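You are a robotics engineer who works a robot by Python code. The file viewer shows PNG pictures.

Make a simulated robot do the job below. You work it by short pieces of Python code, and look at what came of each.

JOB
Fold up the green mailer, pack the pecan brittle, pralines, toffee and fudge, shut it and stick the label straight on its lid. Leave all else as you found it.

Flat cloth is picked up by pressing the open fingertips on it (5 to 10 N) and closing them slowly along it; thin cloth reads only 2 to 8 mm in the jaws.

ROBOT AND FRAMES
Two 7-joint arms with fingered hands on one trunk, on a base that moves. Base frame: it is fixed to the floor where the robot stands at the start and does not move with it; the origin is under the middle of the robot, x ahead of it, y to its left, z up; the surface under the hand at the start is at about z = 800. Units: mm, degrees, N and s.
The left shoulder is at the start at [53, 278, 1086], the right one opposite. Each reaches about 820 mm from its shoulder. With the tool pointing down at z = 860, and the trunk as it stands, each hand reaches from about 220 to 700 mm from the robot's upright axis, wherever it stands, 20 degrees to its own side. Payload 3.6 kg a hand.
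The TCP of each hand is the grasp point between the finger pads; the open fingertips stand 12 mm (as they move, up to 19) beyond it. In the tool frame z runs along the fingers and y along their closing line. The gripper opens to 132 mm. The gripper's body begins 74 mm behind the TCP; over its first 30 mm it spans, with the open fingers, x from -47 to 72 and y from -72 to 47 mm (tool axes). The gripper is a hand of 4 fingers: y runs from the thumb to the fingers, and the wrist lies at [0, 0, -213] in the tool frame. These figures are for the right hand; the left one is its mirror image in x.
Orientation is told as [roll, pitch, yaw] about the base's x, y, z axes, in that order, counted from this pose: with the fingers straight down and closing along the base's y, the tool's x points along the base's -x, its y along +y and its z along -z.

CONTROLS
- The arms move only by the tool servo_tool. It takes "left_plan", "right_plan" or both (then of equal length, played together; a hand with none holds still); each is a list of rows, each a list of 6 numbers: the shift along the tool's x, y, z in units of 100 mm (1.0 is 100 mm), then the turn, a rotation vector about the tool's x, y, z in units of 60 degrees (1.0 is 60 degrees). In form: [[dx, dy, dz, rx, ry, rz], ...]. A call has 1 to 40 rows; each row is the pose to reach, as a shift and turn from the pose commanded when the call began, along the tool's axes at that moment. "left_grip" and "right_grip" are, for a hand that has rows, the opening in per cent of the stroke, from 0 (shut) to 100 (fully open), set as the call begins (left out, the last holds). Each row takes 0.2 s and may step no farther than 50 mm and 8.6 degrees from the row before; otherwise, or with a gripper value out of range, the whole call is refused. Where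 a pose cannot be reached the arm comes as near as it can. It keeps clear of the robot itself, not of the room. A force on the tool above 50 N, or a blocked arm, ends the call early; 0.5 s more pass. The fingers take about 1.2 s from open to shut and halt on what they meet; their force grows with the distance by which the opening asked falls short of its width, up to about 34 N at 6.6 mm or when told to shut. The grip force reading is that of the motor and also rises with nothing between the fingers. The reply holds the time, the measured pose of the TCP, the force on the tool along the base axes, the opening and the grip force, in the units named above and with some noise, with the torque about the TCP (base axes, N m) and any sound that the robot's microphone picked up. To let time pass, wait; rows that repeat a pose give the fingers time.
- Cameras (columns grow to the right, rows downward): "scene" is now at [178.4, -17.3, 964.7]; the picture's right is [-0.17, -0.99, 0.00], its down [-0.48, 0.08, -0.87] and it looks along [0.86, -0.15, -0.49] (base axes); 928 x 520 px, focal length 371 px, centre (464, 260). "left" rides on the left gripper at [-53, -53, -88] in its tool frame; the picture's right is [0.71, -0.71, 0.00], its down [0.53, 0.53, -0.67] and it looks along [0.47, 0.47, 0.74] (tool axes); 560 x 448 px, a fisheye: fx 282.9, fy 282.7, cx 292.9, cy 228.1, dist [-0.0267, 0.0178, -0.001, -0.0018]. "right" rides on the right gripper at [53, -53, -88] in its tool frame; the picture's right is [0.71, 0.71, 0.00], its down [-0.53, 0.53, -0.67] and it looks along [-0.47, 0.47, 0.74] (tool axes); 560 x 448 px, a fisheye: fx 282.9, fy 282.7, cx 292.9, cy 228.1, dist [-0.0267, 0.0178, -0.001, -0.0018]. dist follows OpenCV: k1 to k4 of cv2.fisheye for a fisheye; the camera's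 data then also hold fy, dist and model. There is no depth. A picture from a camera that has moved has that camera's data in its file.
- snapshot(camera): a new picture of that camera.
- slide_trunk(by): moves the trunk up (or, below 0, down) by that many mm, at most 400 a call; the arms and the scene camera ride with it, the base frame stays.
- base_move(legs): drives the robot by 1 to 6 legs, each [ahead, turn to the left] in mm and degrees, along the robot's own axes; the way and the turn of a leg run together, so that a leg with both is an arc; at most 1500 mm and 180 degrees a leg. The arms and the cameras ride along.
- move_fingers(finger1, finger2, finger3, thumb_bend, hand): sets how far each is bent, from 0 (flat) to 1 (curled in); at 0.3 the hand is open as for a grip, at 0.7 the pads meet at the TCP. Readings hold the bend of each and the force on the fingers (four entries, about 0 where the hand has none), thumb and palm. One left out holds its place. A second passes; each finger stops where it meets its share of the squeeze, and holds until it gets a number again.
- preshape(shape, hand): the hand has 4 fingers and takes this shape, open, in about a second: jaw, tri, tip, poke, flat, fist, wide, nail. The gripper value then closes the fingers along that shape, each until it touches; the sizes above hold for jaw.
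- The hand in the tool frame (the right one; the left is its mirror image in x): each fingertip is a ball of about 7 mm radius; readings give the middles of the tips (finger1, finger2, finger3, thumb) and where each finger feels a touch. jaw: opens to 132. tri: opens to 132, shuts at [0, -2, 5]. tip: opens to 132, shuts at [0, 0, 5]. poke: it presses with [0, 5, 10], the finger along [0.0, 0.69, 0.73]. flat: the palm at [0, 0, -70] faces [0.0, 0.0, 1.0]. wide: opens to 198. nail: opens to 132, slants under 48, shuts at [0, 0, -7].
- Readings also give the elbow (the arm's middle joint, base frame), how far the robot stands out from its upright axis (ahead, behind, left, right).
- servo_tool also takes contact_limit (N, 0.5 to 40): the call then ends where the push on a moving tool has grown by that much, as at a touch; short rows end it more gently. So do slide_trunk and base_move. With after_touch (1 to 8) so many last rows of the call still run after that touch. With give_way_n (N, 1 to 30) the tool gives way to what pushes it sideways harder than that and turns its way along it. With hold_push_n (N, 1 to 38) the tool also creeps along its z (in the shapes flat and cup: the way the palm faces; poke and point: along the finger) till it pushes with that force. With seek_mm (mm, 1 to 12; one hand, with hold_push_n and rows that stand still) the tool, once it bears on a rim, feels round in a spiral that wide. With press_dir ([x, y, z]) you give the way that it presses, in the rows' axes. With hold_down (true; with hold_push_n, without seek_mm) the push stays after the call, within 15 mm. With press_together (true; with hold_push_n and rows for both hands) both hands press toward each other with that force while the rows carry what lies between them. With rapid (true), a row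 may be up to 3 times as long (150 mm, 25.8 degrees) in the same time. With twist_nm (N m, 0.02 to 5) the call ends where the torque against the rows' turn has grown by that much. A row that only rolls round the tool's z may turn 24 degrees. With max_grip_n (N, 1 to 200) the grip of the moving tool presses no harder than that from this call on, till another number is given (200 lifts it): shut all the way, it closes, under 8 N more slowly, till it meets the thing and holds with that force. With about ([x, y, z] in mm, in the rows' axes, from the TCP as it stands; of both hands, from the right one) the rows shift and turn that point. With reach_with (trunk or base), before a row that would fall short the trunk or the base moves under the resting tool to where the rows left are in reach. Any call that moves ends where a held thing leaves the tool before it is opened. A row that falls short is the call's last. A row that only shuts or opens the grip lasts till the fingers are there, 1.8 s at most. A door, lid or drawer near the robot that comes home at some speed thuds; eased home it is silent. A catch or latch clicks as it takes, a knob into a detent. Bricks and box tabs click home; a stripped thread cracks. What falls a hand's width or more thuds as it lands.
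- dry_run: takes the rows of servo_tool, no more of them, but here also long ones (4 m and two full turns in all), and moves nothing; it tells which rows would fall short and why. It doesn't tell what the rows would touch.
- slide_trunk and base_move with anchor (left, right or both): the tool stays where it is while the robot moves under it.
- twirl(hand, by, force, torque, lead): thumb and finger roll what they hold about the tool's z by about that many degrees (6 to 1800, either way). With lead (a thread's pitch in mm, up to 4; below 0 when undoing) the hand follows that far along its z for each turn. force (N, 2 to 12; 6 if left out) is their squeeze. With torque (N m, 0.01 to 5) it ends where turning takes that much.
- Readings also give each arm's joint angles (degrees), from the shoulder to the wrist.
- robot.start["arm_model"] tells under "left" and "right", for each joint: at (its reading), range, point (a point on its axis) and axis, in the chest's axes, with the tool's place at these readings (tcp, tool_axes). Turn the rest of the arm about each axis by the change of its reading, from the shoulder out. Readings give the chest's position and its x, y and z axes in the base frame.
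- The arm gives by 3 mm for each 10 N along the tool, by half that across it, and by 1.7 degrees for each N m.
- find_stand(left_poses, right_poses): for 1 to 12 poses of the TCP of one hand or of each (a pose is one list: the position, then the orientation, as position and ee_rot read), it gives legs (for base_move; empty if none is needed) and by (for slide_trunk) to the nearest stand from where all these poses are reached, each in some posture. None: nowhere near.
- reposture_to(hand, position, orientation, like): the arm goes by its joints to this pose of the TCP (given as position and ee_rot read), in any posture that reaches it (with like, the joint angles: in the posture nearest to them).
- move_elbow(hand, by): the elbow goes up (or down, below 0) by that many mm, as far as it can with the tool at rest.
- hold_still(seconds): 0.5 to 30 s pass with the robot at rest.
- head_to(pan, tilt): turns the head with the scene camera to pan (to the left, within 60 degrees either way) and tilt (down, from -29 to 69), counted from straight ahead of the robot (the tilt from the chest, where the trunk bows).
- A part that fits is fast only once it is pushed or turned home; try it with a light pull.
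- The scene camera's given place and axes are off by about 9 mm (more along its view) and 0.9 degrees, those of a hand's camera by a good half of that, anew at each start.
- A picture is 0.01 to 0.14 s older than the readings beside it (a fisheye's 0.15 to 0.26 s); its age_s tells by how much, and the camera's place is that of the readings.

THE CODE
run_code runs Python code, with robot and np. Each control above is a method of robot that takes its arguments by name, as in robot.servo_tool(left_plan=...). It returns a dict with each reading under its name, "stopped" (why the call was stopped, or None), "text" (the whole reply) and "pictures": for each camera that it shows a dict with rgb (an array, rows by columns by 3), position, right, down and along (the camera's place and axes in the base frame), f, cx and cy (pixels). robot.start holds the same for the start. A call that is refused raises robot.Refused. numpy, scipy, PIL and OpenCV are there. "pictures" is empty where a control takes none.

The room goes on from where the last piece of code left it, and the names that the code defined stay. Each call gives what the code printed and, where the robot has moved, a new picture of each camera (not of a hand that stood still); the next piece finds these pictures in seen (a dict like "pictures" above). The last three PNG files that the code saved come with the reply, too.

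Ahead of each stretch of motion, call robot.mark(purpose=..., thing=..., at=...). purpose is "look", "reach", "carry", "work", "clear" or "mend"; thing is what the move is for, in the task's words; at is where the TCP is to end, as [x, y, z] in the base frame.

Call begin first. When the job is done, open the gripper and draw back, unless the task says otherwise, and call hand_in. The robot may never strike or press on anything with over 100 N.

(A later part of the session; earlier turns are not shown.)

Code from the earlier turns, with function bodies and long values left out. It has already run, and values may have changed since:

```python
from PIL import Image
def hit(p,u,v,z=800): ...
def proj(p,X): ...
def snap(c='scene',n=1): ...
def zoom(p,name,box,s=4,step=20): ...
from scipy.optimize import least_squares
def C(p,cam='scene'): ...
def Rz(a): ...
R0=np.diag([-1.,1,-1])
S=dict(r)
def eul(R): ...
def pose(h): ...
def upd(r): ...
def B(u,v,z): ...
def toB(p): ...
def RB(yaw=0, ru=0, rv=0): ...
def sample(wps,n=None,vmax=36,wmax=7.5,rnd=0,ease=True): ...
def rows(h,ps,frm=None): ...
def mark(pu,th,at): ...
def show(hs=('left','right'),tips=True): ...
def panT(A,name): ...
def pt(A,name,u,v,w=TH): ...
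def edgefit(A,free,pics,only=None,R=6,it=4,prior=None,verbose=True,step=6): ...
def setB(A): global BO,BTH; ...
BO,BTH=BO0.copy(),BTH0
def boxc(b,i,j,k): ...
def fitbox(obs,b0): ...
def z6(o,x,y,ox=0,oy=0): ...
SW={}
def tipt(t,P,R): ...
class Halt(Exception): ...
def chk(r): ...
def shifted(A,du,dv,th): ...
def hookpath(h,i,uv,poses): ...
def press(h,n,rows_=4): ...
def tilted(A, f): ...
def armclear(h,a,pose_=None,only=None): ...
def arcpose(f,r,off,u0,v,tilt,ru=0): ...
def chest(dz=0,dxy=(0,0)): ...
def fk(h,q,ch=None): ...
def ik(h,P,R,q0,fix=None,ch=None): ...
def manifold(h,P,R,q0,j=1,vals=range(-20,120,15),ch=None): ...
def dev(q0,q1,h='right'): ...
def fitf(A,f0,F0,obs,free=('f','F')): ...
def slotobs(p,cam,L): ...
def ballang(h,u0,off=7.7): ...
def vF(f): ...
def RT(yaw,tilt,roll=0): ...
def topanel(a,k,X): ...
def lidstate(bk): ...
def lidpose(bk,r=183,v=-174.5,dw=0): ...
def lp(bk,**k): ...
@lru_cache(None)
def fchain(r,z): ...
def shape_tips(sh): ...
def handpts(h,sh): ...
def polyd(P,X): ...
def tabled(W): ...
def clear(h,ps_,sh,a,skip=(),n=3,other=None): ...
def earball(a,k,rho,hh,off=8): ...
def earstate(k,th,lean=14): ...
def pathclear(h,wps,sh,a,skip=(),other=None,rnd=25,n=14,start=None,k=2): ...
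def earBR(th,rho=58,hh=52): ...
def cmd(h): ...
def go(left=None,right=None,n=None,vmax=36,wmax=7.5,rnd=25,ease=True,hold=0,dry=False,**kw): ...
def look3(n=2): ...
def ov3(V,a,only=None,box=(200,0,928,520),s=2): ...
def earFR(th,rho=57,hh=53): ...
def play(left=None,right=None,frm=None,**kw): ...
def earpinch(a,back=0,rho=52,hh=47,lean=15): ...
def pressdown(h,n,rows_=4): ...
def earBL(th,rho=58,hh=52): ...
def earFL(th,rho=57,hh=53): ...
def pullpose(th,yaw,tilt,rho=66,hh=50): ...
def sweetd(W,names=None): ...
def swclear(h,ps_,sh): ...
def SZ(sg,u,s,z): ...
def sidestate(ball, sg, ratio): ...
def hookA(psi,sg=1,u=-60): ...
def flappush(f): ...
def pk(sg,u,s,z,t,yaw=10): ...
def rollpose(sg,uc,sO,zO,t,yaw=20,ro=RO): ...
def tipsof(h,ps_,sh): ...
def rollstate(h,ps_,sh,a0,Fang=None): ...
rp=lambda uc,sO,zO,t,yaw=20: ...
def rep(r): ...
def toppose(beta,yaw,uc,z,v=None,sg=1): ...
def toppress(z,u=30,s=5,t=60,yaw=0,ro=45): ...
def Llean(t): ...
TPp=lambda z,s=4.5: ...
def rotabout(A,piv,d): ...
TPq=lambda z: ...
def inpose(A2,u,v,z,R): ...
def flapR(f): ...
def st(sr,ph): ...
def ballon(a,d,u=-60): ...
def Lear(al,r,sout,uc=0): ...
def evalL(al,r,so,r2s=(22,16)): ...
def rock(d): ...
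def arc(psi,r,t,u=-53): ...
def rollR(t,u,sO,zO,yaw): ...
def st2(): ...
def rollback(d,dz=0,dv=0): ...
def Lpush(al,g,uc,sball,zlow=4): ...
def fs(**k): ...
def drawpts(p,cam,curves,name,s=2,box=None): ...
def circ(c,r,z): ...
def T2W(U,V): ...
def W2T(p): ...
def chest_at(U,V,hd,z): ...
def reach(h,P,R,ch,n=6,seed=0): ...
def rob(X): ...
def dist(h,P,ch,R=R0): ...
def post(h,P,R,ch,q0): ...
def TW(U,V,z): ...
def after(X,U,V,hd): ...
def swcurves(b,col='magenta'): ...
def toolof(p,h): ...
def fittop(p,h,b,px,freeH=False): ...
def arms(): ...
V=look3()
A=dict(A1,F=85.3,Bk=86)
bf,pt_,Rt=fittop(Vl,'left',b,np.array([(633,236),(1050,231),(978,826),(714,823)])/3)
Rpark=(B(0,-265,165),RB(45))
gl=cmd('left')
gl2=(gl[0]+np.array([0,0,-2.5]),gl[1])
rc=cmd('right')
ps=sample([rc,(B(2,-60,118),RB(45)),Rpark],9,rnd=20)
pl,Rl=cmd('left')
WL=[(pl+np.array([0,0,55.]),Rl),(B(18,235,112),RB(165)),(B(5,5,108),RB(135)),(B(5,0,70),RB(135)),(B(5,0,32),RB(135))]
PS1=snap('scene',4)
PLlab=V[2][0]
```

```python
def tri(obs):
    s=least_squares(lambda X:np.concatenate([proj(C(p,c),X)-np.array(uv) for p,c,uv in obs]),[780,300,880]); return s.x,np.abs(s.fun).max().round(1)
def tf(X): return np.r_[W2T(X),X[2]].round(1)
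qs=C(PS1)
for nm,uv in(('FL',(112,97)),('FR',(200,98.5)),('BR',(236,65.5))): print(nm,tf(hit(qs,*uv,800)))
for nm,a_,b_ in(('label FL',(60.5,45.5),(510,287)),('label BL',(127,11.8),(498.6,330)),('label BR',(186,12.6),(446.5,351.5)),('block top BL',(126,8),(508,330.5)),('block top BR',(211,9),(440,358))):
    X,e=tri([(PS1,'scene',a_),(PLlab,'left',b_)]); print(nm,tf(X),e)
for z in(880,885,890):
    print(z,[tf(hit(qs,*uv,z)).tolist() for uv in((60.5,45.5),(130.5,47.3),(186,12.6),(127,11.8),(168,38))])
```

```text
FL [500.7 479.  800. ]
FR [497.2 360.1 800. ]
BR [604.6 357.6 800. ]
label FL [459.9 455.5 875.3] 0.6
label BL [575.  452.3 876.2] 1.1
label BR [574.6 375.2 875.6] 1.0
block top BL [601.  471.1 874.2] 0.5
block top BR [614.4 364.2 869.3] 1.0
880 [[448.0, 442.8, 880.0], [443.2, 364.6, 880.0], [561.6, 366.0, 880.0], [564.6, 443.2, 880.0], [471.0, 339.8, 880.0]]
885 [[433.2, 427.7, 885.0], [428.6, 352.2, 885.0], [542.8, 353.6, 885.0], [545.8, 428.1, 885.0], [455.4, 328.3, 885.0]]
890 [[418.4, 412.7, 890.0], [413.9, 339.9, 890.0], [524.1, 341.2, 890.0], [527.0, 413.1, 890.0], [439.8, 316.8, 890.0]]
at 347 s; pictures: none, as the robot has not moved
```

```python
b=SW['toffee']; Rg=Rz(b[2]+45)@R0
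pl,Rl=cmd('left')
WL=[(pl+np.array([0,0,85.]),Rl),(B(5,250,114),RB(143)),(TW(320,280,900),Rz(145)@R0),(TW(425,268,880),Rg)]
pathclear('left',WL,80,A,n=14,k=2)
print(go(left=WL,dry=True))
mark('clear','pralines',WL[0][0])
ps=[(pl,Rl),(pl,Rl)]+sample([(pl,Rl)]+WL,vmax=40,rnd=25)
r=chk(play(left=ps,frm={'left':(pl,Rl)},left_grip=80)); arms()
mark('reach','toffee',np.r_[b[:2],814])
r=upd(robot.base_move(legs=[[0,-39]],anchor='left')); print(rep(r),S['stopped'],S['robot x, y, heading'],W2T(S['robot x, y, heading'][:2]),S['time_s']); arms()
Pre=(np.r_[b[:2],839],Rg); G=(np.r_[b[:2],812.5],Rg); Wm=(TW(595,262,862),Rg)
print(go(left=[Wm,Pre,G],dry=True))
Vl=snap('left',2); drawpts(Vl,'left',swcurves(b),'a.png',s=2)
```

```text
0 [ 2.  1. 67.] [(29.0, 'Bk', 'f3l2'), (29.0, 'lid', 'f3l2')]
  1 [  3.   7. 104.] [(34.2, 'lid', 'f2l2'), (38.2, 'Bk', 'tip2')]
  2 [  3.  43. 112.] [(34.0, 'lid', 'f2l2'), (36.0, 'IL', 'tip3')]
  3 [  3.  82. 112.] [(20.3, 'IL', 'tip0'), (20.3, 'TL', 'tip0')]
  4 [  4. 120. 113.] [(31.4, 'lid', 'f2l2'), (35.6, 'SL', 'tip0')]
  5 [  4. 159. 113.] [(21.0, 'IL', 'tip2'), (21.0, 'TL', 'tip2')]
  6 [  4. 197. 114.] [(29.2, 'dL', 'f2l2'), (29.9, 'SL', 'tip1')]
  7 [  6. 236. 114.] [(32.4, 'dL', 'f2l1'), (60.0, 'SL', 'tip1')]
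  8 [ 32. 261. 110.] [(34.6, 'dL', 'f2l1'), (80.7, 'SL', 'tip1')]
  9 [ 67. 276. 106.] [(54.6, 'dL', 'palm'), (91.0, 'SL', 'f1l2')]
  10 [103. 290. 101.] [(42.8, 'dL', 'f1l1'), (88.9, 'table', 'tip0')]
  11 [141. 291.  94.] [(44.1, 'dL', 'f1l1'), (82.3, 'table', 'tip0')]
  12 [178. 286.  87.] [(68.1, 'dL', 'f1l1'), (75.2, 'table', 'tip0')]
  13 [216. 281.  80.] [(68.0, 'table', 'tip0'), (102.6, 'dL', 'body')]
every row is in reach
left fingertips at the last pose, as now bent (base frame): [[650.0, 189.0, 876.0], [669.0, 128.0, 876.0], [731.0, 149.0, 876.0], [712.0, 213.0, 876.0]]
left elbow T [167. 398.] 1112.2 tcp [425. 268.] 882.1 [0.1, 0.3, 153.2] [68.2, 37.8, -58.6, 60.7, -105.6, 88.3, 108.0] 106.5 0.1
right elbow T [  73. -533.] 1198.2 tcp [ 213. -280.] 968.6 [-0.4, 0.2, 32.7] [67.1, 76.0, -62.9, 127.5, 90.7, -86.8, -68.2] 131.9 0.1
[] None [94.1, 58.3, -50.5] [-132.29   30.47] 359.1
left elbow T [271. 456.] 1255.1 tcp [424. 272.] 883.4 [-0.1, 0.1, 153.5] [19.0, 107.9, -47.6, 115.6, -85.3, 56.0, 133.3] 106.5 0.1
right elbow T [-324. -522.] 1211.9 tcp [ -48. -447.] 968.2 [-0.3, 0.2, -6.0] [64.2, 82.0, -61.8, 126.9, 91.7, -84.9, -74.8] 131.9 0.1
every row is in reach
left fingertips at the last pose, as now bent (base frame): [[817.0, 151.0, 808.0], [844.0, 70.0, 808.0], [925.0, 98.0, 808.0], [898.0, 178.0, 808.0]]
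at 359 s; pictures: scene, right, left, a.png
```

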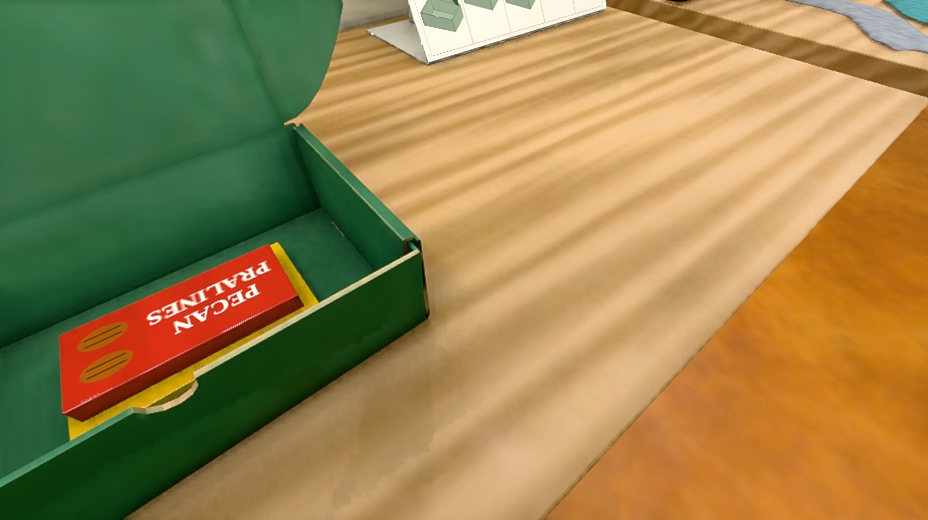

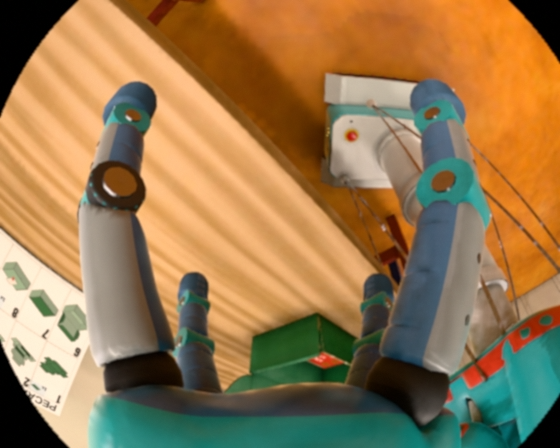

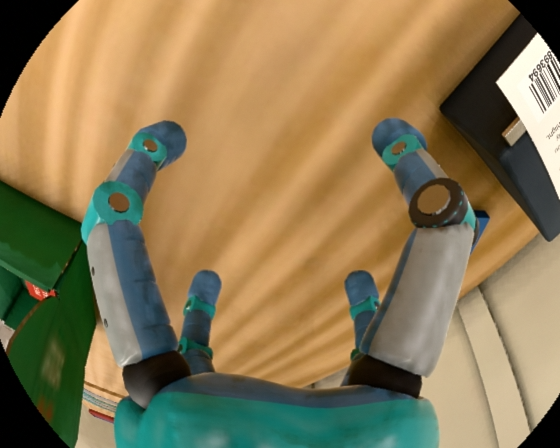

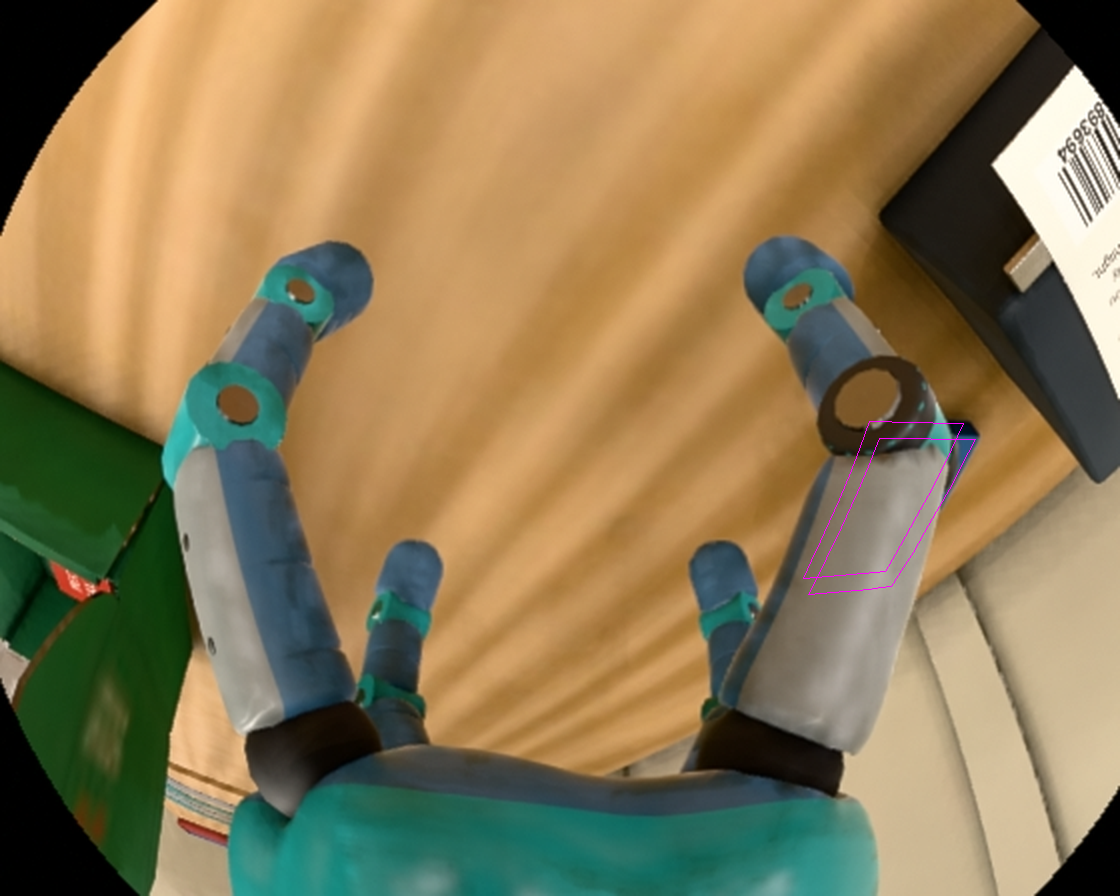

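```python
PLb=Vl
X=hit(C(Vl,'left'),490,218,811.3); cs=[boxc(b,i,j,1) for i in(-1,1) for j in(-1,1)]; c=min(cs,key=lambda c:np.linalg.norm(c-X)); d=(X-c)[:2]; print(d)
b=b.copy(); b[:2]+=0.7*d; SW['toffee']=b
Pre=(np.r_[b[:2],839],Rg); G=(np.r_[b[:2],812.5],Rg); Wm=(TW(595,262,866),Rg)
print(go(left=[Wm,Pre,G],dry=True))
r=chk(go(left=[Wm,Pre])); arms()
Vl=snap('left',3); drawpts(Vl,'left',swcurves(b),'a.png',s=3)
```

```text
[1.3  2.64]
every row is in reach
left fingertips at the last pose, as now bent (base frame): [[818.0, 153.0, 808.0], [845.0, 72.0, 808.0], [926.0, 99.0, 808.0], [899.0, 180.0, 808.0]]
left elbow T [347. 358.] 1121.6 tcp [613. 265.] 840.6 [-0.1, 0.0, 153.5] [41.3, 73.2, -48.3, 55.1, -92.3, 76.6, 101.7] 106.5 0.0
right elbow T [-324. -522.] 1211.9 tcp [ -48. -448.] 967.9 [-0.3, 0.2, -6.0] [64.2, 81.9, -61.8, 126.9, 91.7, -84.9, -74.8] 131.9 0.0
at 361 s; pictures: scene, left, a.png
```

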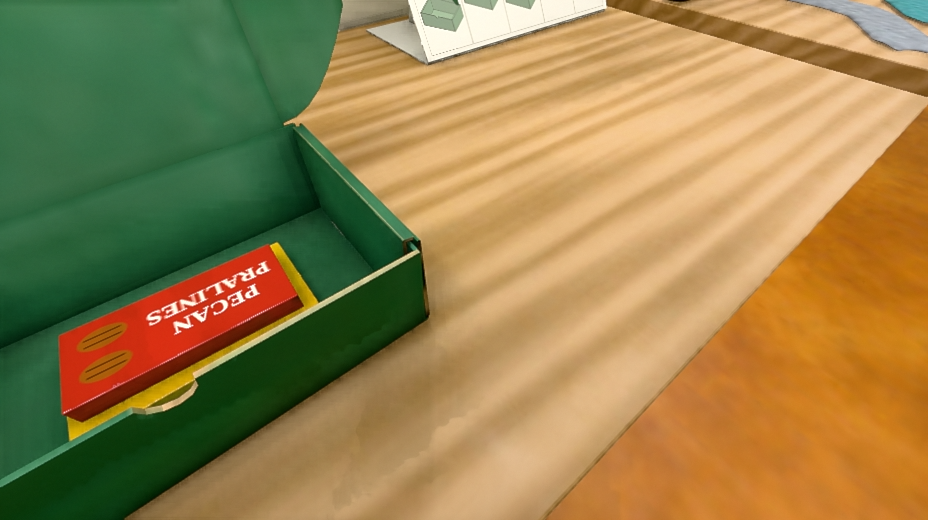

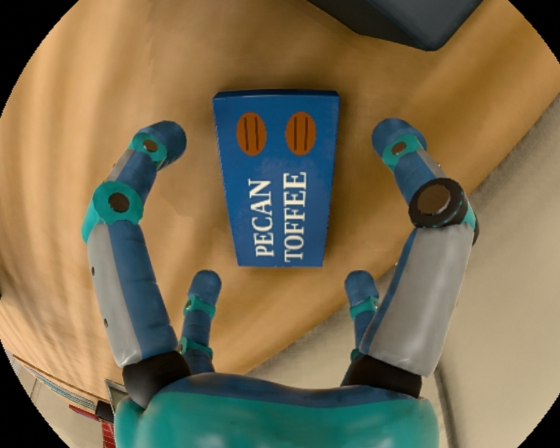

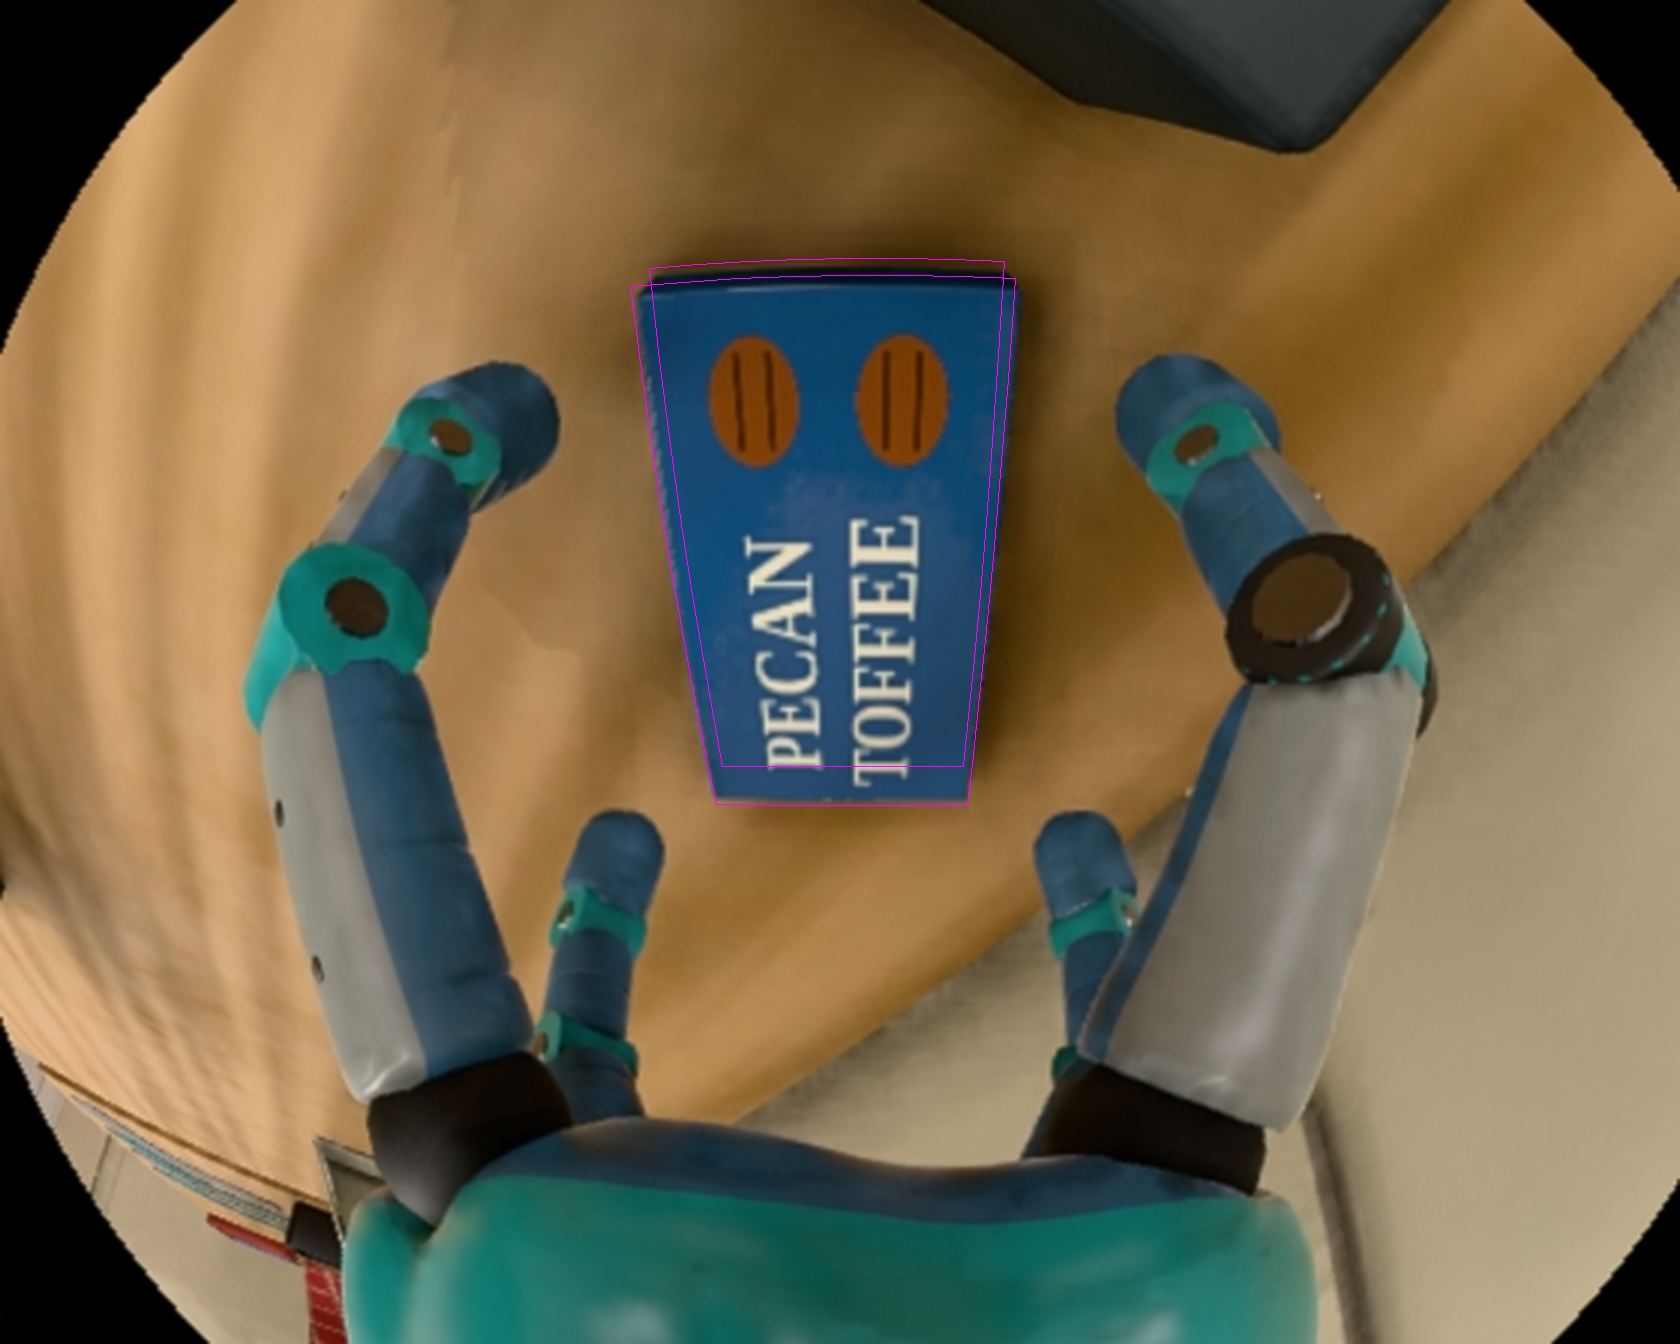

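```python
bf,pt_,Rt=fittop(Vl,'left',b,np.array([(637,297),(1016,290),(967,801),(716,800)])/3)
dxy=bf[:2]-pt_[:2]; dyaw=((bf[2]+45)-eul(Rt)[2]+180)%360-180; print(dxy,dyaw,pt_[2])
assert np.linalg.norm(dxy)<7 and abs(dyaw)<4
pl,Rl=pose('left'); G=(pl+np.r_[dxy,812.0-pt_[2]],Rz(dyaw)@Rl)
r=chk(play(left=sample([(pl,Rl),G],4),frm={'left':(pl,Rl)})); show(('left',))
assert max(S['left_finger forces'])<8
r=chk(upd(robot.servo_tool(left_plan=[[0]*6]*2,left_grip=0,max_grip_n=14))); show(('left',))
assert 65<S['left_opening']<90
pl,Rl=cmd('left')
WL=[(pl+np.array([0,0,45.]),Rl),(TW(480,262,895),Rz(147)@R0),(TW(400,280,905),Rz(142)@R0)]
mark('carry','toffee',WL[-1][0])
r=chk(go(left=WL,rnd=25)); show(('left',)); arms()
```

```text
fit [872.5 124.9 108.4 108.3  54.2  -1. ] rms 0.16 tool [873.1 127.1 839.3] [ -0.1  -0.1 153.5]
[-0.59 -2.22] -0.14235565855568666 839.2563133605086
t 362.2 stopped None
left B [401.9 274.5  13.4] eulB [ -0.1   0.1 165.4] F_B [-0.3 -0.2  0. ] T [ 0.04  0.01 -0.05] open 106.5 gf 0.0 ff [0.0, 0.1, 0.0, 0.0, 0.1, 0.0]
   tipsB [[343.8, 290.1, 8.0], [386.8, 216.9, 8.7], [459.3, 259.7, 8.4], [416.6, 332.6, 9.0]] j [40.5, 70.2, -49.1, 52.1, -93.2, 73.9, 100.8]
t 364.1 stopped None
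left B [402.  274.1  13.9] eulB [ -0.1   0.1 165.5] F_B [ 0.5 -0.1  2.6] T [-0.01  0.01  0.  ] open 77.9 gf 13.3 ff [12.7, 13.1, 14.5, 0.0, 10.9, 0.0]
   tipsB [[359.3, 284.7, 8.6], [391.3, 230.8, 9.5], [446.4, 263.0, 9.3], [414.0, 319.2, 8.8]] j [40.6, 70.1, -49.1, 52.0, -93.2, 74.0, 100.7]
   | left_mean force: [-0.38, -0.08, 1.08] | left_touch: [[-41.3, -1.3, 5.6], [3.0, 42.5, 4.9], [43.4, 1.9, 6.8], [-2.6, -44.8, 4.8]] | right_mean force: [0.15, -0.16, 0.02]
t 367.4 stopped None
left B [190.7 295.7 106.8] eulB [ -0.1   0.2 154.1] F_B [ 0.2 -0.4 -0.5] T [-0.02 -0.   -0.03] open 77.4 gf 14.3 ff [11.8, 13.1, 13.6, 0.1, 11.2, 0.0]
   tipsB [[151.1, 315.0, 102.1], [171.7, 255.3, 102.4], [232.0, 276.0, 102.3], [211.4, 337.4, 101.7]] j [16.1, 116.3, -47.1, 121.5, -80.5, 51.0, 120.9]
   | left_touch: [[-40.8, -3.0, 5.1], [3.0, 41.9, 4.1], [42.2, 2.4, 5.8], [-3.1, -44.3, 5.8]]
left elbow T [248. 455.] 1299.5 tcp [400. 282.] 906.8 [-0.1, 0.2, 142.2] [16.1, 116.3, -47.1, 121.5, -80.5, 51.0, 120.9] 77.4 14.3
right elbow T [-324. -522.] 1211.9 tcp [ -48. -447.] 968.0 [-0.3, 0.2, -6.0] [64.2, 81.9, -61.8, 126.9, 91.7, -84.9, -74.8] 131.9 0.0
at 367 s; pictures: scene, left
```

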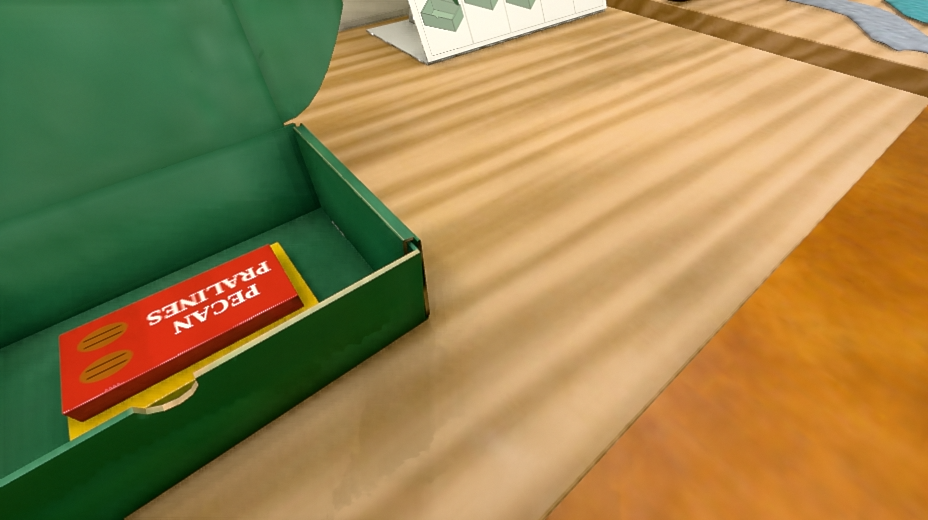

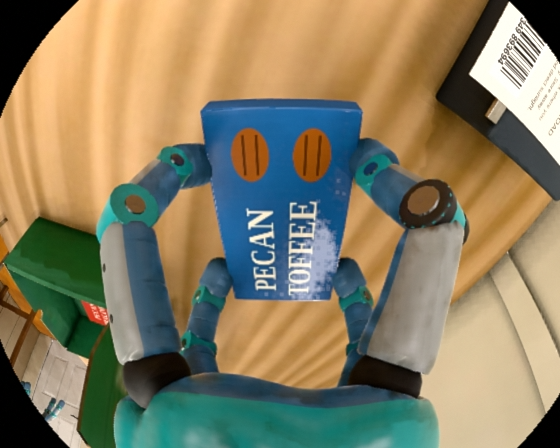

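```python
mark('carry','toffee',TW(280,280,906))
r=upd(robot.base_move(legs=[[-15,38.6]],anchor='left')); print(rep(r),S['stopped'],S['robot x, y, heading'],W2T(S['robot x, y, heading'][:2]),S['time_s']); arms()
U0=W2T(S['robot x, y, heading'][:2])[0]
if not S['stopped']:
    r=upd(robot.base_move(legs=[[round(-277-U0),0]])); print(rep(r),S['stopped'],S['robot x, y, heading'],W2T(S['robot x, y, heading'][:2]),S['time_s']); arms()
V=look3(); A1=edgefit(A,['x','y','th','F','Bk','lid','dL','dR'],V,R=5,prior={'F':2,'Bk':2,'lid':2}); ov3(V,A1,box=(100,0,828,520))
```

```text
[] None [72.5, 32.8, -11.4] [-147.88    0.92] 374.0
left elbow T [151. 434.] 1113.5 tcp [399. 282.] 905.7 [0.1, 0.0, 142.2] [64.4, 45.0, -54.1, 74.5, -105.6, 93.1, 101.6] 76.9 14.0
right elbow T [  80. -536.] 1196.1 tcp [ 219. -283.] 968.0 [-0.1, 0.4, 33.0] [66.5, 75.4, -62.1, 127.4, 90.7, -87.6, -68.3] 131.9 0.1
[] None [-57.3, 57.4, -11.5] [-279.93   -3.07] 375.8
left elbow T [ 19. 432.] 1112.7 tcp [271. 283.] 904.6 [0.1, 0.0, 142.3] [64.4, 45.0, -54.1, 74.5, -105.6, 93.1, 101.7] 76.9 14.1
right elbow T [ -51. -535.] 1198.0 tcp [  89. -282.] 968.4 [-0.1, 0.5, 33.2] [66.5, 75.4, -62.1, 127.4, 90.8, -87.6, -68.3] 131.9 0.0
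{'x': 421.6, 'y': -60.4, 'th': -11.9, 'F': 86.6, 'Bk': 86.8, 'lid': -2.9, 'dL': -1.0, 'dR': 3.9} n {'Bk': 37, 'F': 128, 'IL': 28, 'IR': 17, 'SL': 92, 'SR': 60, 'TL': 41, 'TR': 25, 'base': 116, 'dL': 18, 'dR': 38, 'eBL': 11, 'eBR': 4, 'eFL': 35, 'eFR': 16, 'lid': 4, 'tuck': 7} med 0.63
at 376 s; pictures: scene, right, left, a.png, b.png
```

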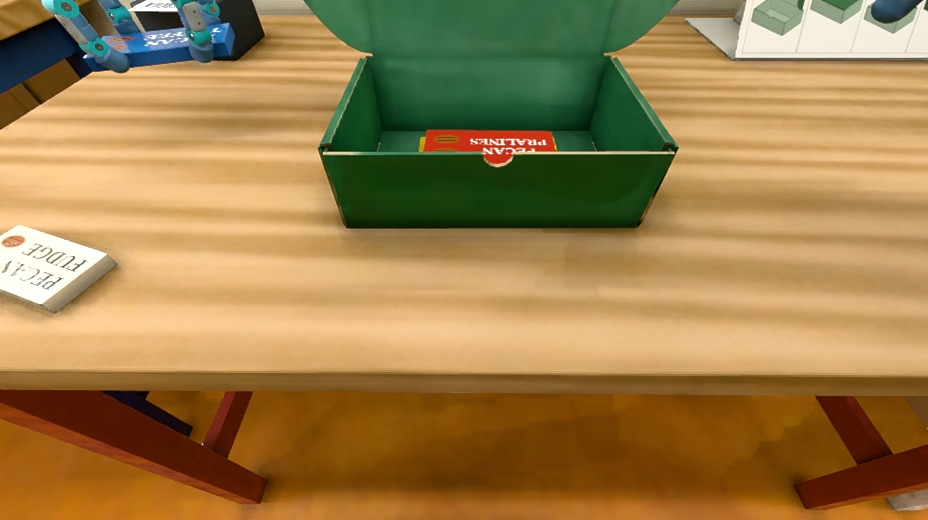

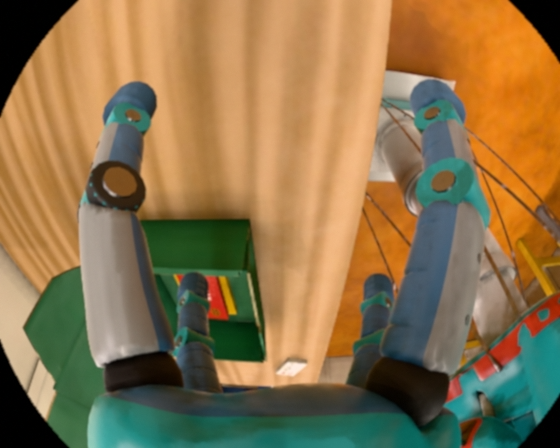

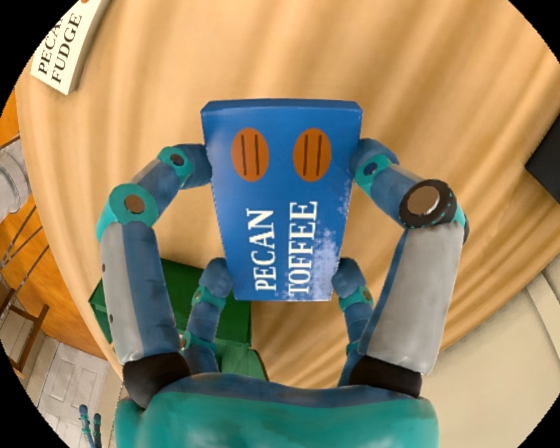

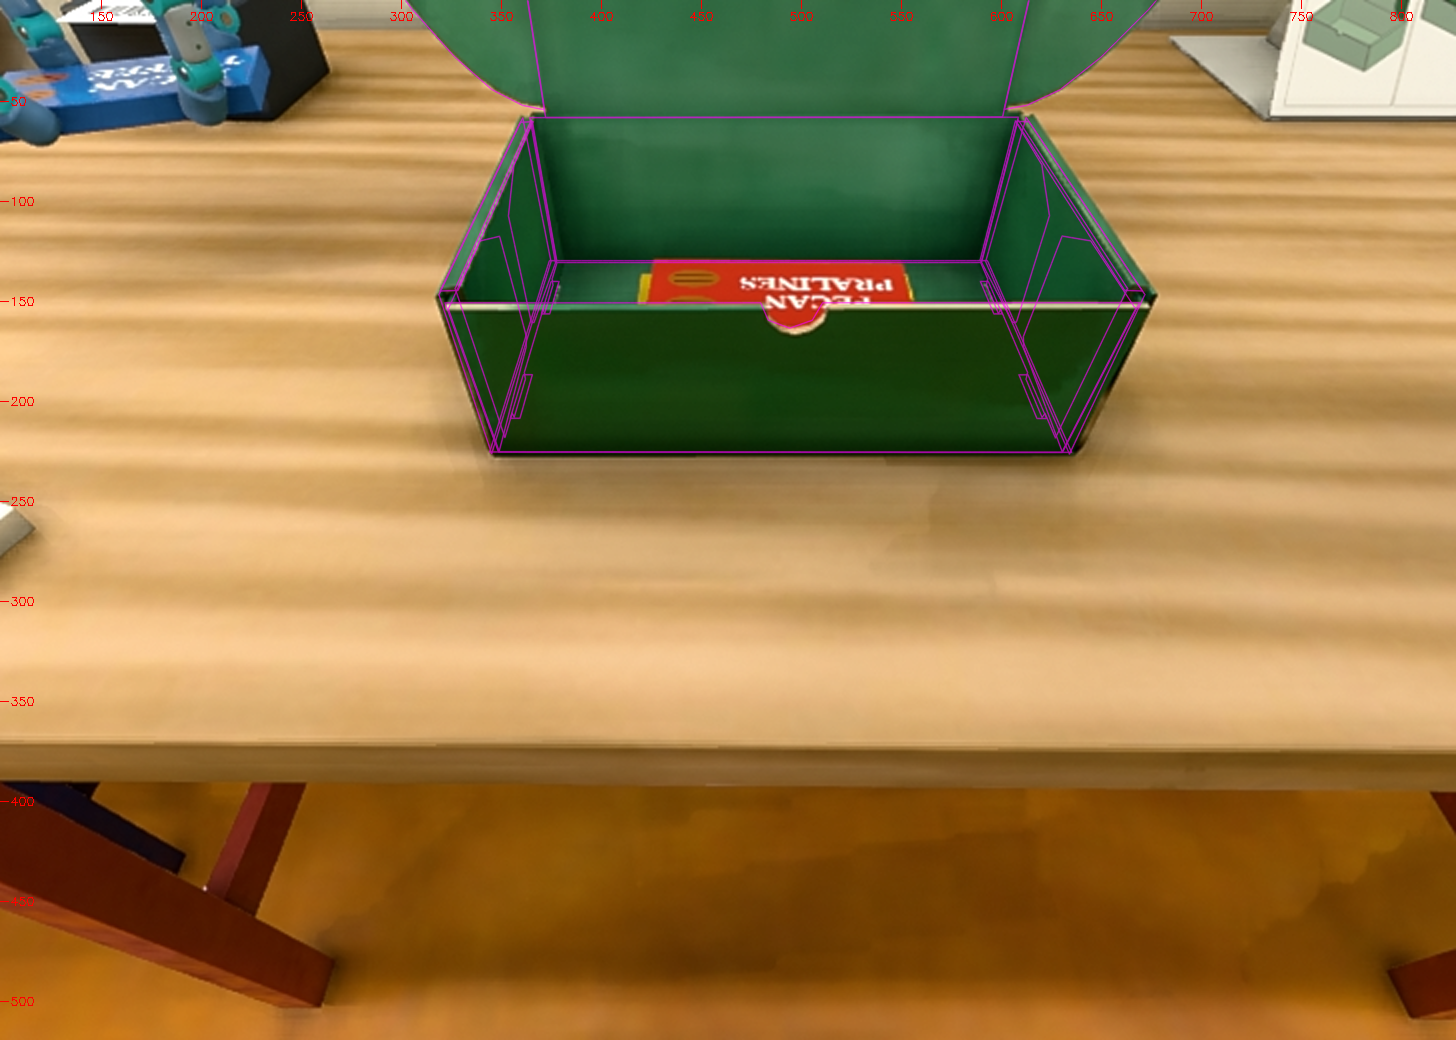

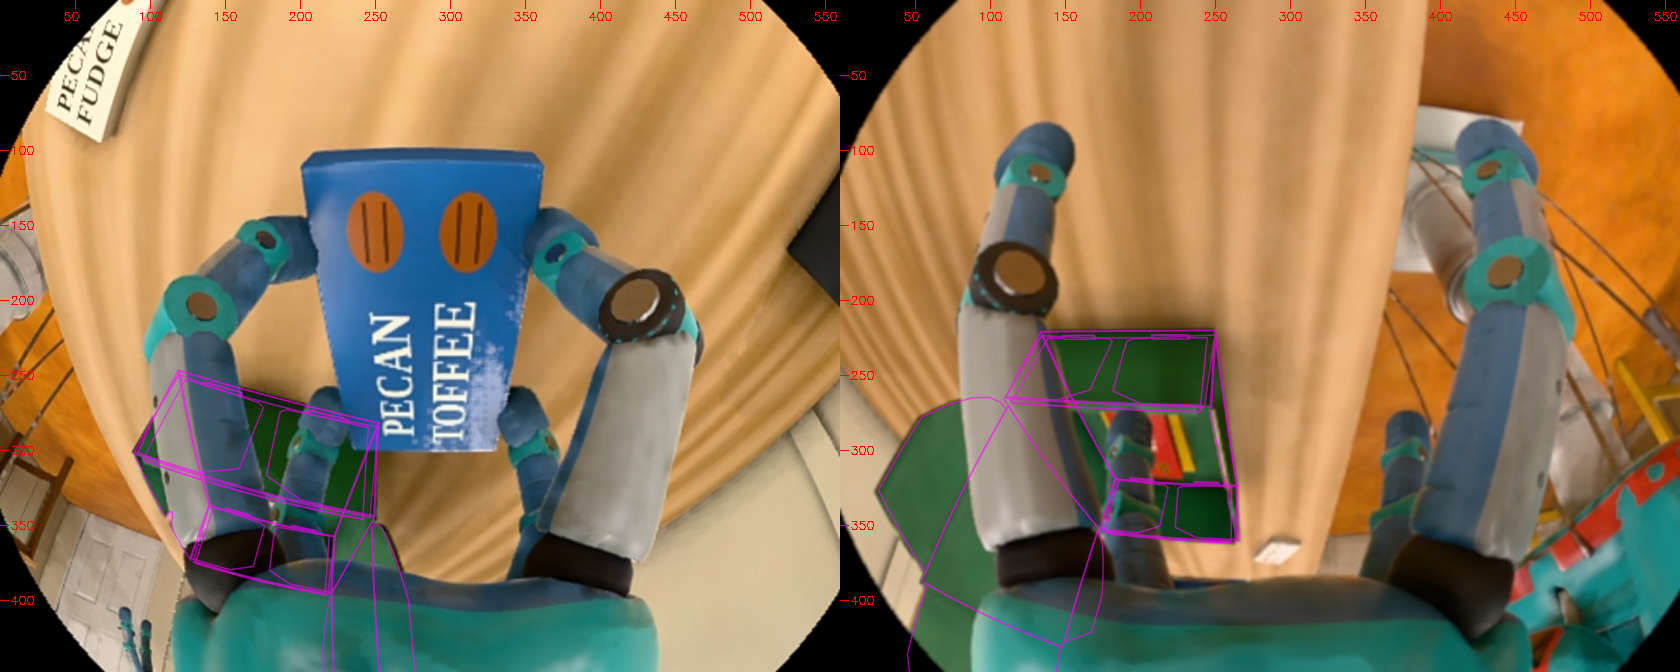

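```python
import inspect
show()
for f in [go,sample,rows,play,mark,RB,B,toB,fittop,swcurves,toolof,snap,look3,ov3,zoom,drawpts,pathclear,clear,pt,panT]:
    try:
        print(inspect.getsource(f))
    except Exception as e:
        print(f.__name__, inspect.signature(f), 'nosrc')
print(A)
print(SW)
```

```text
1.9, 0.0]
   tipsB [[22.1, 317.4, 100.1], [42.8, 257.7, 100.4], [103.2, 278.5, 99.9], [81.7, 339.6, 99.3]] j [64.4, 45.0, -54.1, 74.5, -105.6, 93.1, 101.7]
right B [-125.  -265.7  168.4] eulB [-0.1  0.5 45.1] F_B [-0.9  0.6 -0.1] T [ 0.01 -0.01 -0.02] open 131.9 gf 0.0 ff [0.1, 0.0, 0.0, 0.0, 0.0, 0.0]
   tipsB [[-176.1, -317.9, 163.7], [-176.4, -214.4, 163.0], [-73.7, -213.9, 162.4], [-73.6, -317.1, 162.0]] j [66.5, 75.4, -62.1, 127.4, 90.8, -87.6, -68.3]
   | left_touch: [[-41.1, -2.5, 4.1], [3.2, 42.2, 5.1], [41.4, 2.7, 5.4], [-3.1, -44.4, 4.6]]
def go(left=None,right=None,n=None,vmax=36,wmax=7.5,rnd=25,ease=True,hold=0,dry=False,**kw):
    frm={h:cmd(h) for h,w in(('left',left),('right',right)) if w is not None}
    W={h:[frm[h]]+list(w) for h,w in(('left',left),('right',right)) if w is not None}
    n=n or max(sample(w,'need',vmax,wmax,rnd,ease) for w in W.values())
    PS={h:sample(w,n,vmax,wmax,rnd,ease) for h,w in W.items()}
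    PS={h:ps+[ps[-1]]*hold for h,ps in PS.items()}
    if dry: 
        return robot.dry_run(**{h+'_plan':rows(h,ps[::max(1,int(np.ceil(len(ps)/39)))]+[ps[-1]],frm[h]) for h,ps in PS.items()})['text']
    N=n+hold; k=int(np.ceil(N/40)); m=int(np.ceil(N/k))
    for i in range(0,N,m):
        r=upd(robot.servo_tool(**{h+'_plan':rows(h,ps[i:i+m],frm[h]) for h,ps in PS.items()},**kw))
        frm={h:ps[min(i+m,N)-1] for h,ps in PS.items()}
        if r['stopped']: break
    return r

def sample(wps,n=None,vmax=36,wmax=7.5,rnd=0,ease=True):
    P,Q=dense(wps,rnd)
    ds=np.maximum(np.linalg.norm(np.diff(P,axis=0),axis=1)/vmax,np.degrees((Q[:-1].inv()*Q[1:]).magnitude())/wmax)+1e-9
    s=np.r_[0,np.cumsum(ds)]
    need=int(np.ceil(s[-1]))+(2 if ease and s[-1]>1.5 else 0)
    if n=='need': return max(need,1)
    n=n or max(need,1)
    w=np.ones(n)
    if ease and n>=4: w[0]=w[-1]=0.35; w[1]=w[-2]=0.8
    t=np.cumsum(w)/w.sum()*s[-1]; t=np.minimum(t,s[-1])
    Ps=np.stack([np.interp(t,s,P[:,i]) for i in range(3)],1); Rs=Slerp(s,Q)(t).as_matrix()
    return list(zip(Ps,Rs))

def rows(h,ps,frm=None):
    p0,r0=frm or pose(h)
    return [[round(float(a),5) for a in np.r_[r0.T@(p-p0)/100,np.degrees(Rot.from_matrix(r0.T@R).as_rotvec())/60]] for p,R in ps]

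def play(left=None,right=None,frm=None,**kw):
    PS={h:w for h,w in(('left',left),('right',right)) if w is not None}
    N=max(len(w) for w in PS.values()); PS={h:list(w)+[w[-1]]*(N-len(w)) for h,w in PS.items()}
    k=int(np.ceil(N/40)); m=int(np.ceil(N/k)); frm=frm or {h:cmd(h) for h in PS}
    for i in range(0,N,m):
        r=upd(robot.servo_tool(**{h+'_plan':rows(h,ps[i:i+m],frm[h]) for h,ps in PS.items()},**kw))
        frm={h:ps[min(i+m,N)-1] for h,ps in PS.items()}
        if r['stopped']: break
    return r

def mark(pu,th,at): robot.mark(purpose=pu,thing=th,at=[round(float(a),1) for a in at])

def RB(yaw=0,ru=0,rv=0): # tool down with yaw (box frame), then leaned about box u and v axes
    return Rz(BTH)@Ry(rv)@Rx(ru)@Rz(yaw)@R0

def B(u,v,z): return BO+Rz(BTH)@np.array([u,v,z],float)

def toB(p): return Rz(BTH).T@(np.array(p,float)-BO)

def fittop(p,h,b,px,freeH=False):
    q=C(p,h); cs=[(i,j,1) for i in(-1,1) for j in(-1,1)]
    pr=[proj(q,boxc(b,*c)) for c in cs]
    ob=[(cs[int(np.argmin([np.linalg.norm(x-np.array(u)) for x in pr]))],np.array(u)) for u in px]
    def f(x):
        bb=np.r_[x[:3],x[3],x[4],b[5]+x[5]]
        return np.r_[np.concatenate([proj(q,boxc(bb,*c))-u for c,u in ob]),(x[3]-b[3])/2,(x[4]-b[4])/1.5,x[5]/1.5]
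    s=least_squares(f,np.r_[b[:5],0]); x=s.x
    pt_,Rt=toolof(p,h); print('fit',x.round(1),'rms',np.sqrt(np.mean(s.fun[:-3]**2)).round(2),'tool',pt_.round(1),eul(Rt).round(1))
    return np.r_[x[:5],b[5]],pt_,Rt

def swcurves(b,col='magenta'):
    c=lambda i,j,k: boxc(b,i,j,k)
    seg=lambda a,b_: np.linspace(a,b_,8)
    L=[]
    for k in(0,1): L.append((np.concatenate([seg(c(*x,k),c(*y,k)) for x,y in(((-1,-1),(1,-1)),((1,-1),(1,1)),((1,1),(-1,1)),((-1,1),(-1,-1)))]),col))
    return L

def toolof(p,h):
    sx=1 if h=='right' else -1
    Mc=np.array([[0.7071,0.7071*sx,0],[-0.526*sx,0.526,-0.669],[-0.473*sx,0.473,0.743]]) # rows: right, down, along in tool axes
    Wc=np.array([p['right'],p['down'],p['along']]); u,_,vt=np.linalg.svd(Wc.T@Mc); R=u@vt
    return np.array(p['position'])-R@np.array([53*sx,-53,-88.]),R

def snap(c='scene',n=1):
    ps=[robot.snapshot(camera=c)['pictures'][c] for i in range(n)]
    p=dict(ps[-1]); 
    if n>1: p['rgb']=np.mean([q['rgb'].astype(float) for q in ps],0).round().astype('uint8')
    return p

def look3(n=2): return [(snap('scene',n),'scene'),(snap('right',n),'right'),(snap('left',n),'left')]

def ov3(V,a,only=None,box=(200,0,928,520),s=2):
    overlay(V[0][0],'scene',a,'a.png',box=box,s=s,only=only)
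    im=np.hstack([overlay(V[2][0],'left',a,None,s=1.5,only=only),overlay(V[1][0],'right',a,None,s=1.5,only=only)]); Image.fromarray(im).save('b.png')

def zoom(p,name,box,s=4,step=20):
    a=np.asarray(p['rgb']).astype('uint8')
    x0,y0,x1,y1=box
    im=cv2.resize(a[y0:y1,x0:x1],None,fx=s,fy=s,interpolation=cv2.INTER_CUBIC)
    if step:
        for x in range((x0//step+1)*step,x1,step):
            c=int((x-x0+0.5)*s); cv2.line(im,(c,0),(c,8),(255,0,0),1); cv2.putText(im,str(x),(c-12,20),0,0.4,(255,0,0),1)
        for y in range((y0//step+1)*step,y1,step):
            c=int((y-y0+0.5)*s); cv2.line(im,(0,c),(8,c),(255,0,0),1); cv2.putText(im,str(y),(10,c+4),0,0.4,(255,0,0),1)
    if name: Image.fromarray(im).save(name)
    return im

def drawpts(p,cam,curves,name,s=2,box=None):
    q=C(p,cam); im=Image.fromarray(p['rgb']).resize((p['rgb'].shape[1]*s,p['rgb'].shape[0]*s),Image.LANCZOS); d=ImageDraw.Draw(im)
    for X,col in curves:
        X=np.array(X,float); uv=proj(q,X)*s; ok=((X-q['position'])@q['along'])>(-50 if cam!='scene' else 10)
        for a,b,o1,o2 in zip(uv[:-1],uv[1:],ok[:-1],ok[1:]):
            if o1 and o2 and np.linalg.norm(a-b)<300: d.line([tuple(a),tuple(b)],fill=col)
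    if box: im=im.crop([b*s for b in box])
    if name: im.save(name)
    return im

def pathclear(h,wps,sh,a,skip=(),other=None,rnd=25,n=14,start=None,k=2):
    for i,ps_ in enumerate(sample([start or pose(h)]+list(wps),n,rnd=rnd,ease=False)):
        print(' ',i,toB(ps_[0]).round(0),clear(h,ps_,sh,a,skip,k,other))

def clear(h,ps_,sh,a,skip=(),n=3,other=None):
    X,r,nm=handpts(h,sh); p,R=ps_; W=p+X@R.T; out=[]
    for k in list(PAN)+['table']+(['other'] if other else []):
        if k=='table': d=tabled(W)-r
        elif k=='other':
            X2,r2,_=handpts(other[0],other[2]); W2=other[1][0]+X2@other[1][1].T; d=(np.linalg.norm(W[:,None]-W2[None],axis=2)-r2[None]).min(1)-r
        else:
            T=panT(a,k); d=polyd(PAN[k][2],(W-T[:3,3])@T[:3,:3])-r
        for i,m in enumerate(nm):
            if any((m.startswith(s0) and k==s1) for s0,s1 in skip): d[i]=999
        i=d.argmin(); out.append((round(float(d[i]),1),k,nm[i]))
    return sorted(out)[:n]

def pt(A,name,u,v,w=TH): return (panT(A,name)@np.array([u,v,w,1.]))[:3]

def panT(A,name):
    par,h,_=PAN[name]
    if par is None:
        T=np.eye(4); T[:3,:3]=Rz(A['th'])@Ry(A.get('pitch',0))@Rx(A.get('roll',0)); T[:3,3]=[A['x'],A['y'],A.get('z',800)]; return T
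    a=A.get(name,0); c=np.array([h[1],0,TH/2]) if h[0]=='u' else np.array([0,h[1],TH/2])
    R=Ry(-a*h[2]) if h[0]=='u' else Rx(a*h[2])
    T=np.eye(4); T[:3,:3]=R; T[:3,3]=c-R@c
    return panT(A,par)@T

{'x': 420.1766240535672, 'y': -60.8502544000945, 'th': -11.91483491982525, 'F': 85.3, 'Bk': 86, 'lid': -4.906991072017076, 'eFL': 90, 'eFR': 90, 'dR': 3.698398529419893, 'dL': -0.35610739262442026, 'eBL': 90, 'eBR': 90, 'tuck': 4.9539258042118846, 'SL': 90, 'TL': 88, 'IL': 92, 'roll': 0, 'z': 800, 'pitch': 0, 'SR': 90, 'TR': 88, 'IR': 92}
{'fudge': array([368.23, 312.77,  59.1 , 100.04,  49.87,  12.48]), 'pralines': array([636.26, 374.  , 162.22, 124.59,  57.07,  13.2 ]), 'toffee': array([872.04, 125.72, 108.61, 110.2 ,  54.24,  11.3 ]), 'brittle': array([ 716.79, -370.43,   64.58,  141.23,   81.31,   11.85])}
at 376 s; pictures: none, as the robot has not moved
```

```python
A=dict(A1,F=85.3,Bk=86); setB(A)
show(); 
V=look3()
ov3(V,A)
Image.fromarray(V[0][0]['rgb']).save('c.png')
wp=[(B(15,235,112),RB(145)),(B(5,5,108),RB(135)),(B(5,0,44),RB(135))]
print(go(left=wp,dry=True))
print(toB(pose('left')[0]),eul(pose('left')[1]), BTH)
```

```text
t 375.8 stopped None
left B [ 60.6 297.4 104.6] eulB [  0.1   0.  154.2] F_B [-0.2 -0.9  0. ] T [ 0.01 -0.02  0.03] open 76.9 gf 14.1 ff [12.5, 15.1, 15.9, 0.0, 11.9, 0.0]
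   tipsB [[20.9, 316.7, 100.1], [41.6, 257.0, 100.4], [102.0, 277.7, 99.9], [80.5, 338.8, 99.3]] j [64.4, 45.0, -54.1, 74.5, -105.6, 93.1, 101.7]
right B [-126.5 -266.4  168.4] eulB [-0.1  0.5 45.1] F_B [-0.9  0.6 -0.1] T [ 0.01 -0.01 -0.02] open 131.9 gf 0.0 ff [0.1, 0.0, 0.0, 0.0, 0.0, 0.0]
   tipsB [[-177.6, -318.5, 163.7], [-177.8, -215.1, 163.0], [-75.2, -214.6, 162.4], [-75.1, -317.8, 162.0]] j [66.5, 75.4, -62.1, 127.4, 90.8, -87.6, -68.3]
   | left_touch: [[-41.1, -2.5, 4.1], [3.2, 42.2, 5.1], [41.4, 2.7, 5.4], [-3.1, -44.4, 4.6]]
every row is in reach
left fingertips at the last pose, as now bent (base frame): [[403.0, -25.0, 839.0], [389.0, -86.0, 839.0], [451.0, -99.0, 839.0], [465.0, -36.0, 839.0]]
[ 60.61 297.38 104.6 ] [  0.1   0.  142.3] -11.888755602521515
at 376 s; pictures: scene, a.png, b.png, c.png
```

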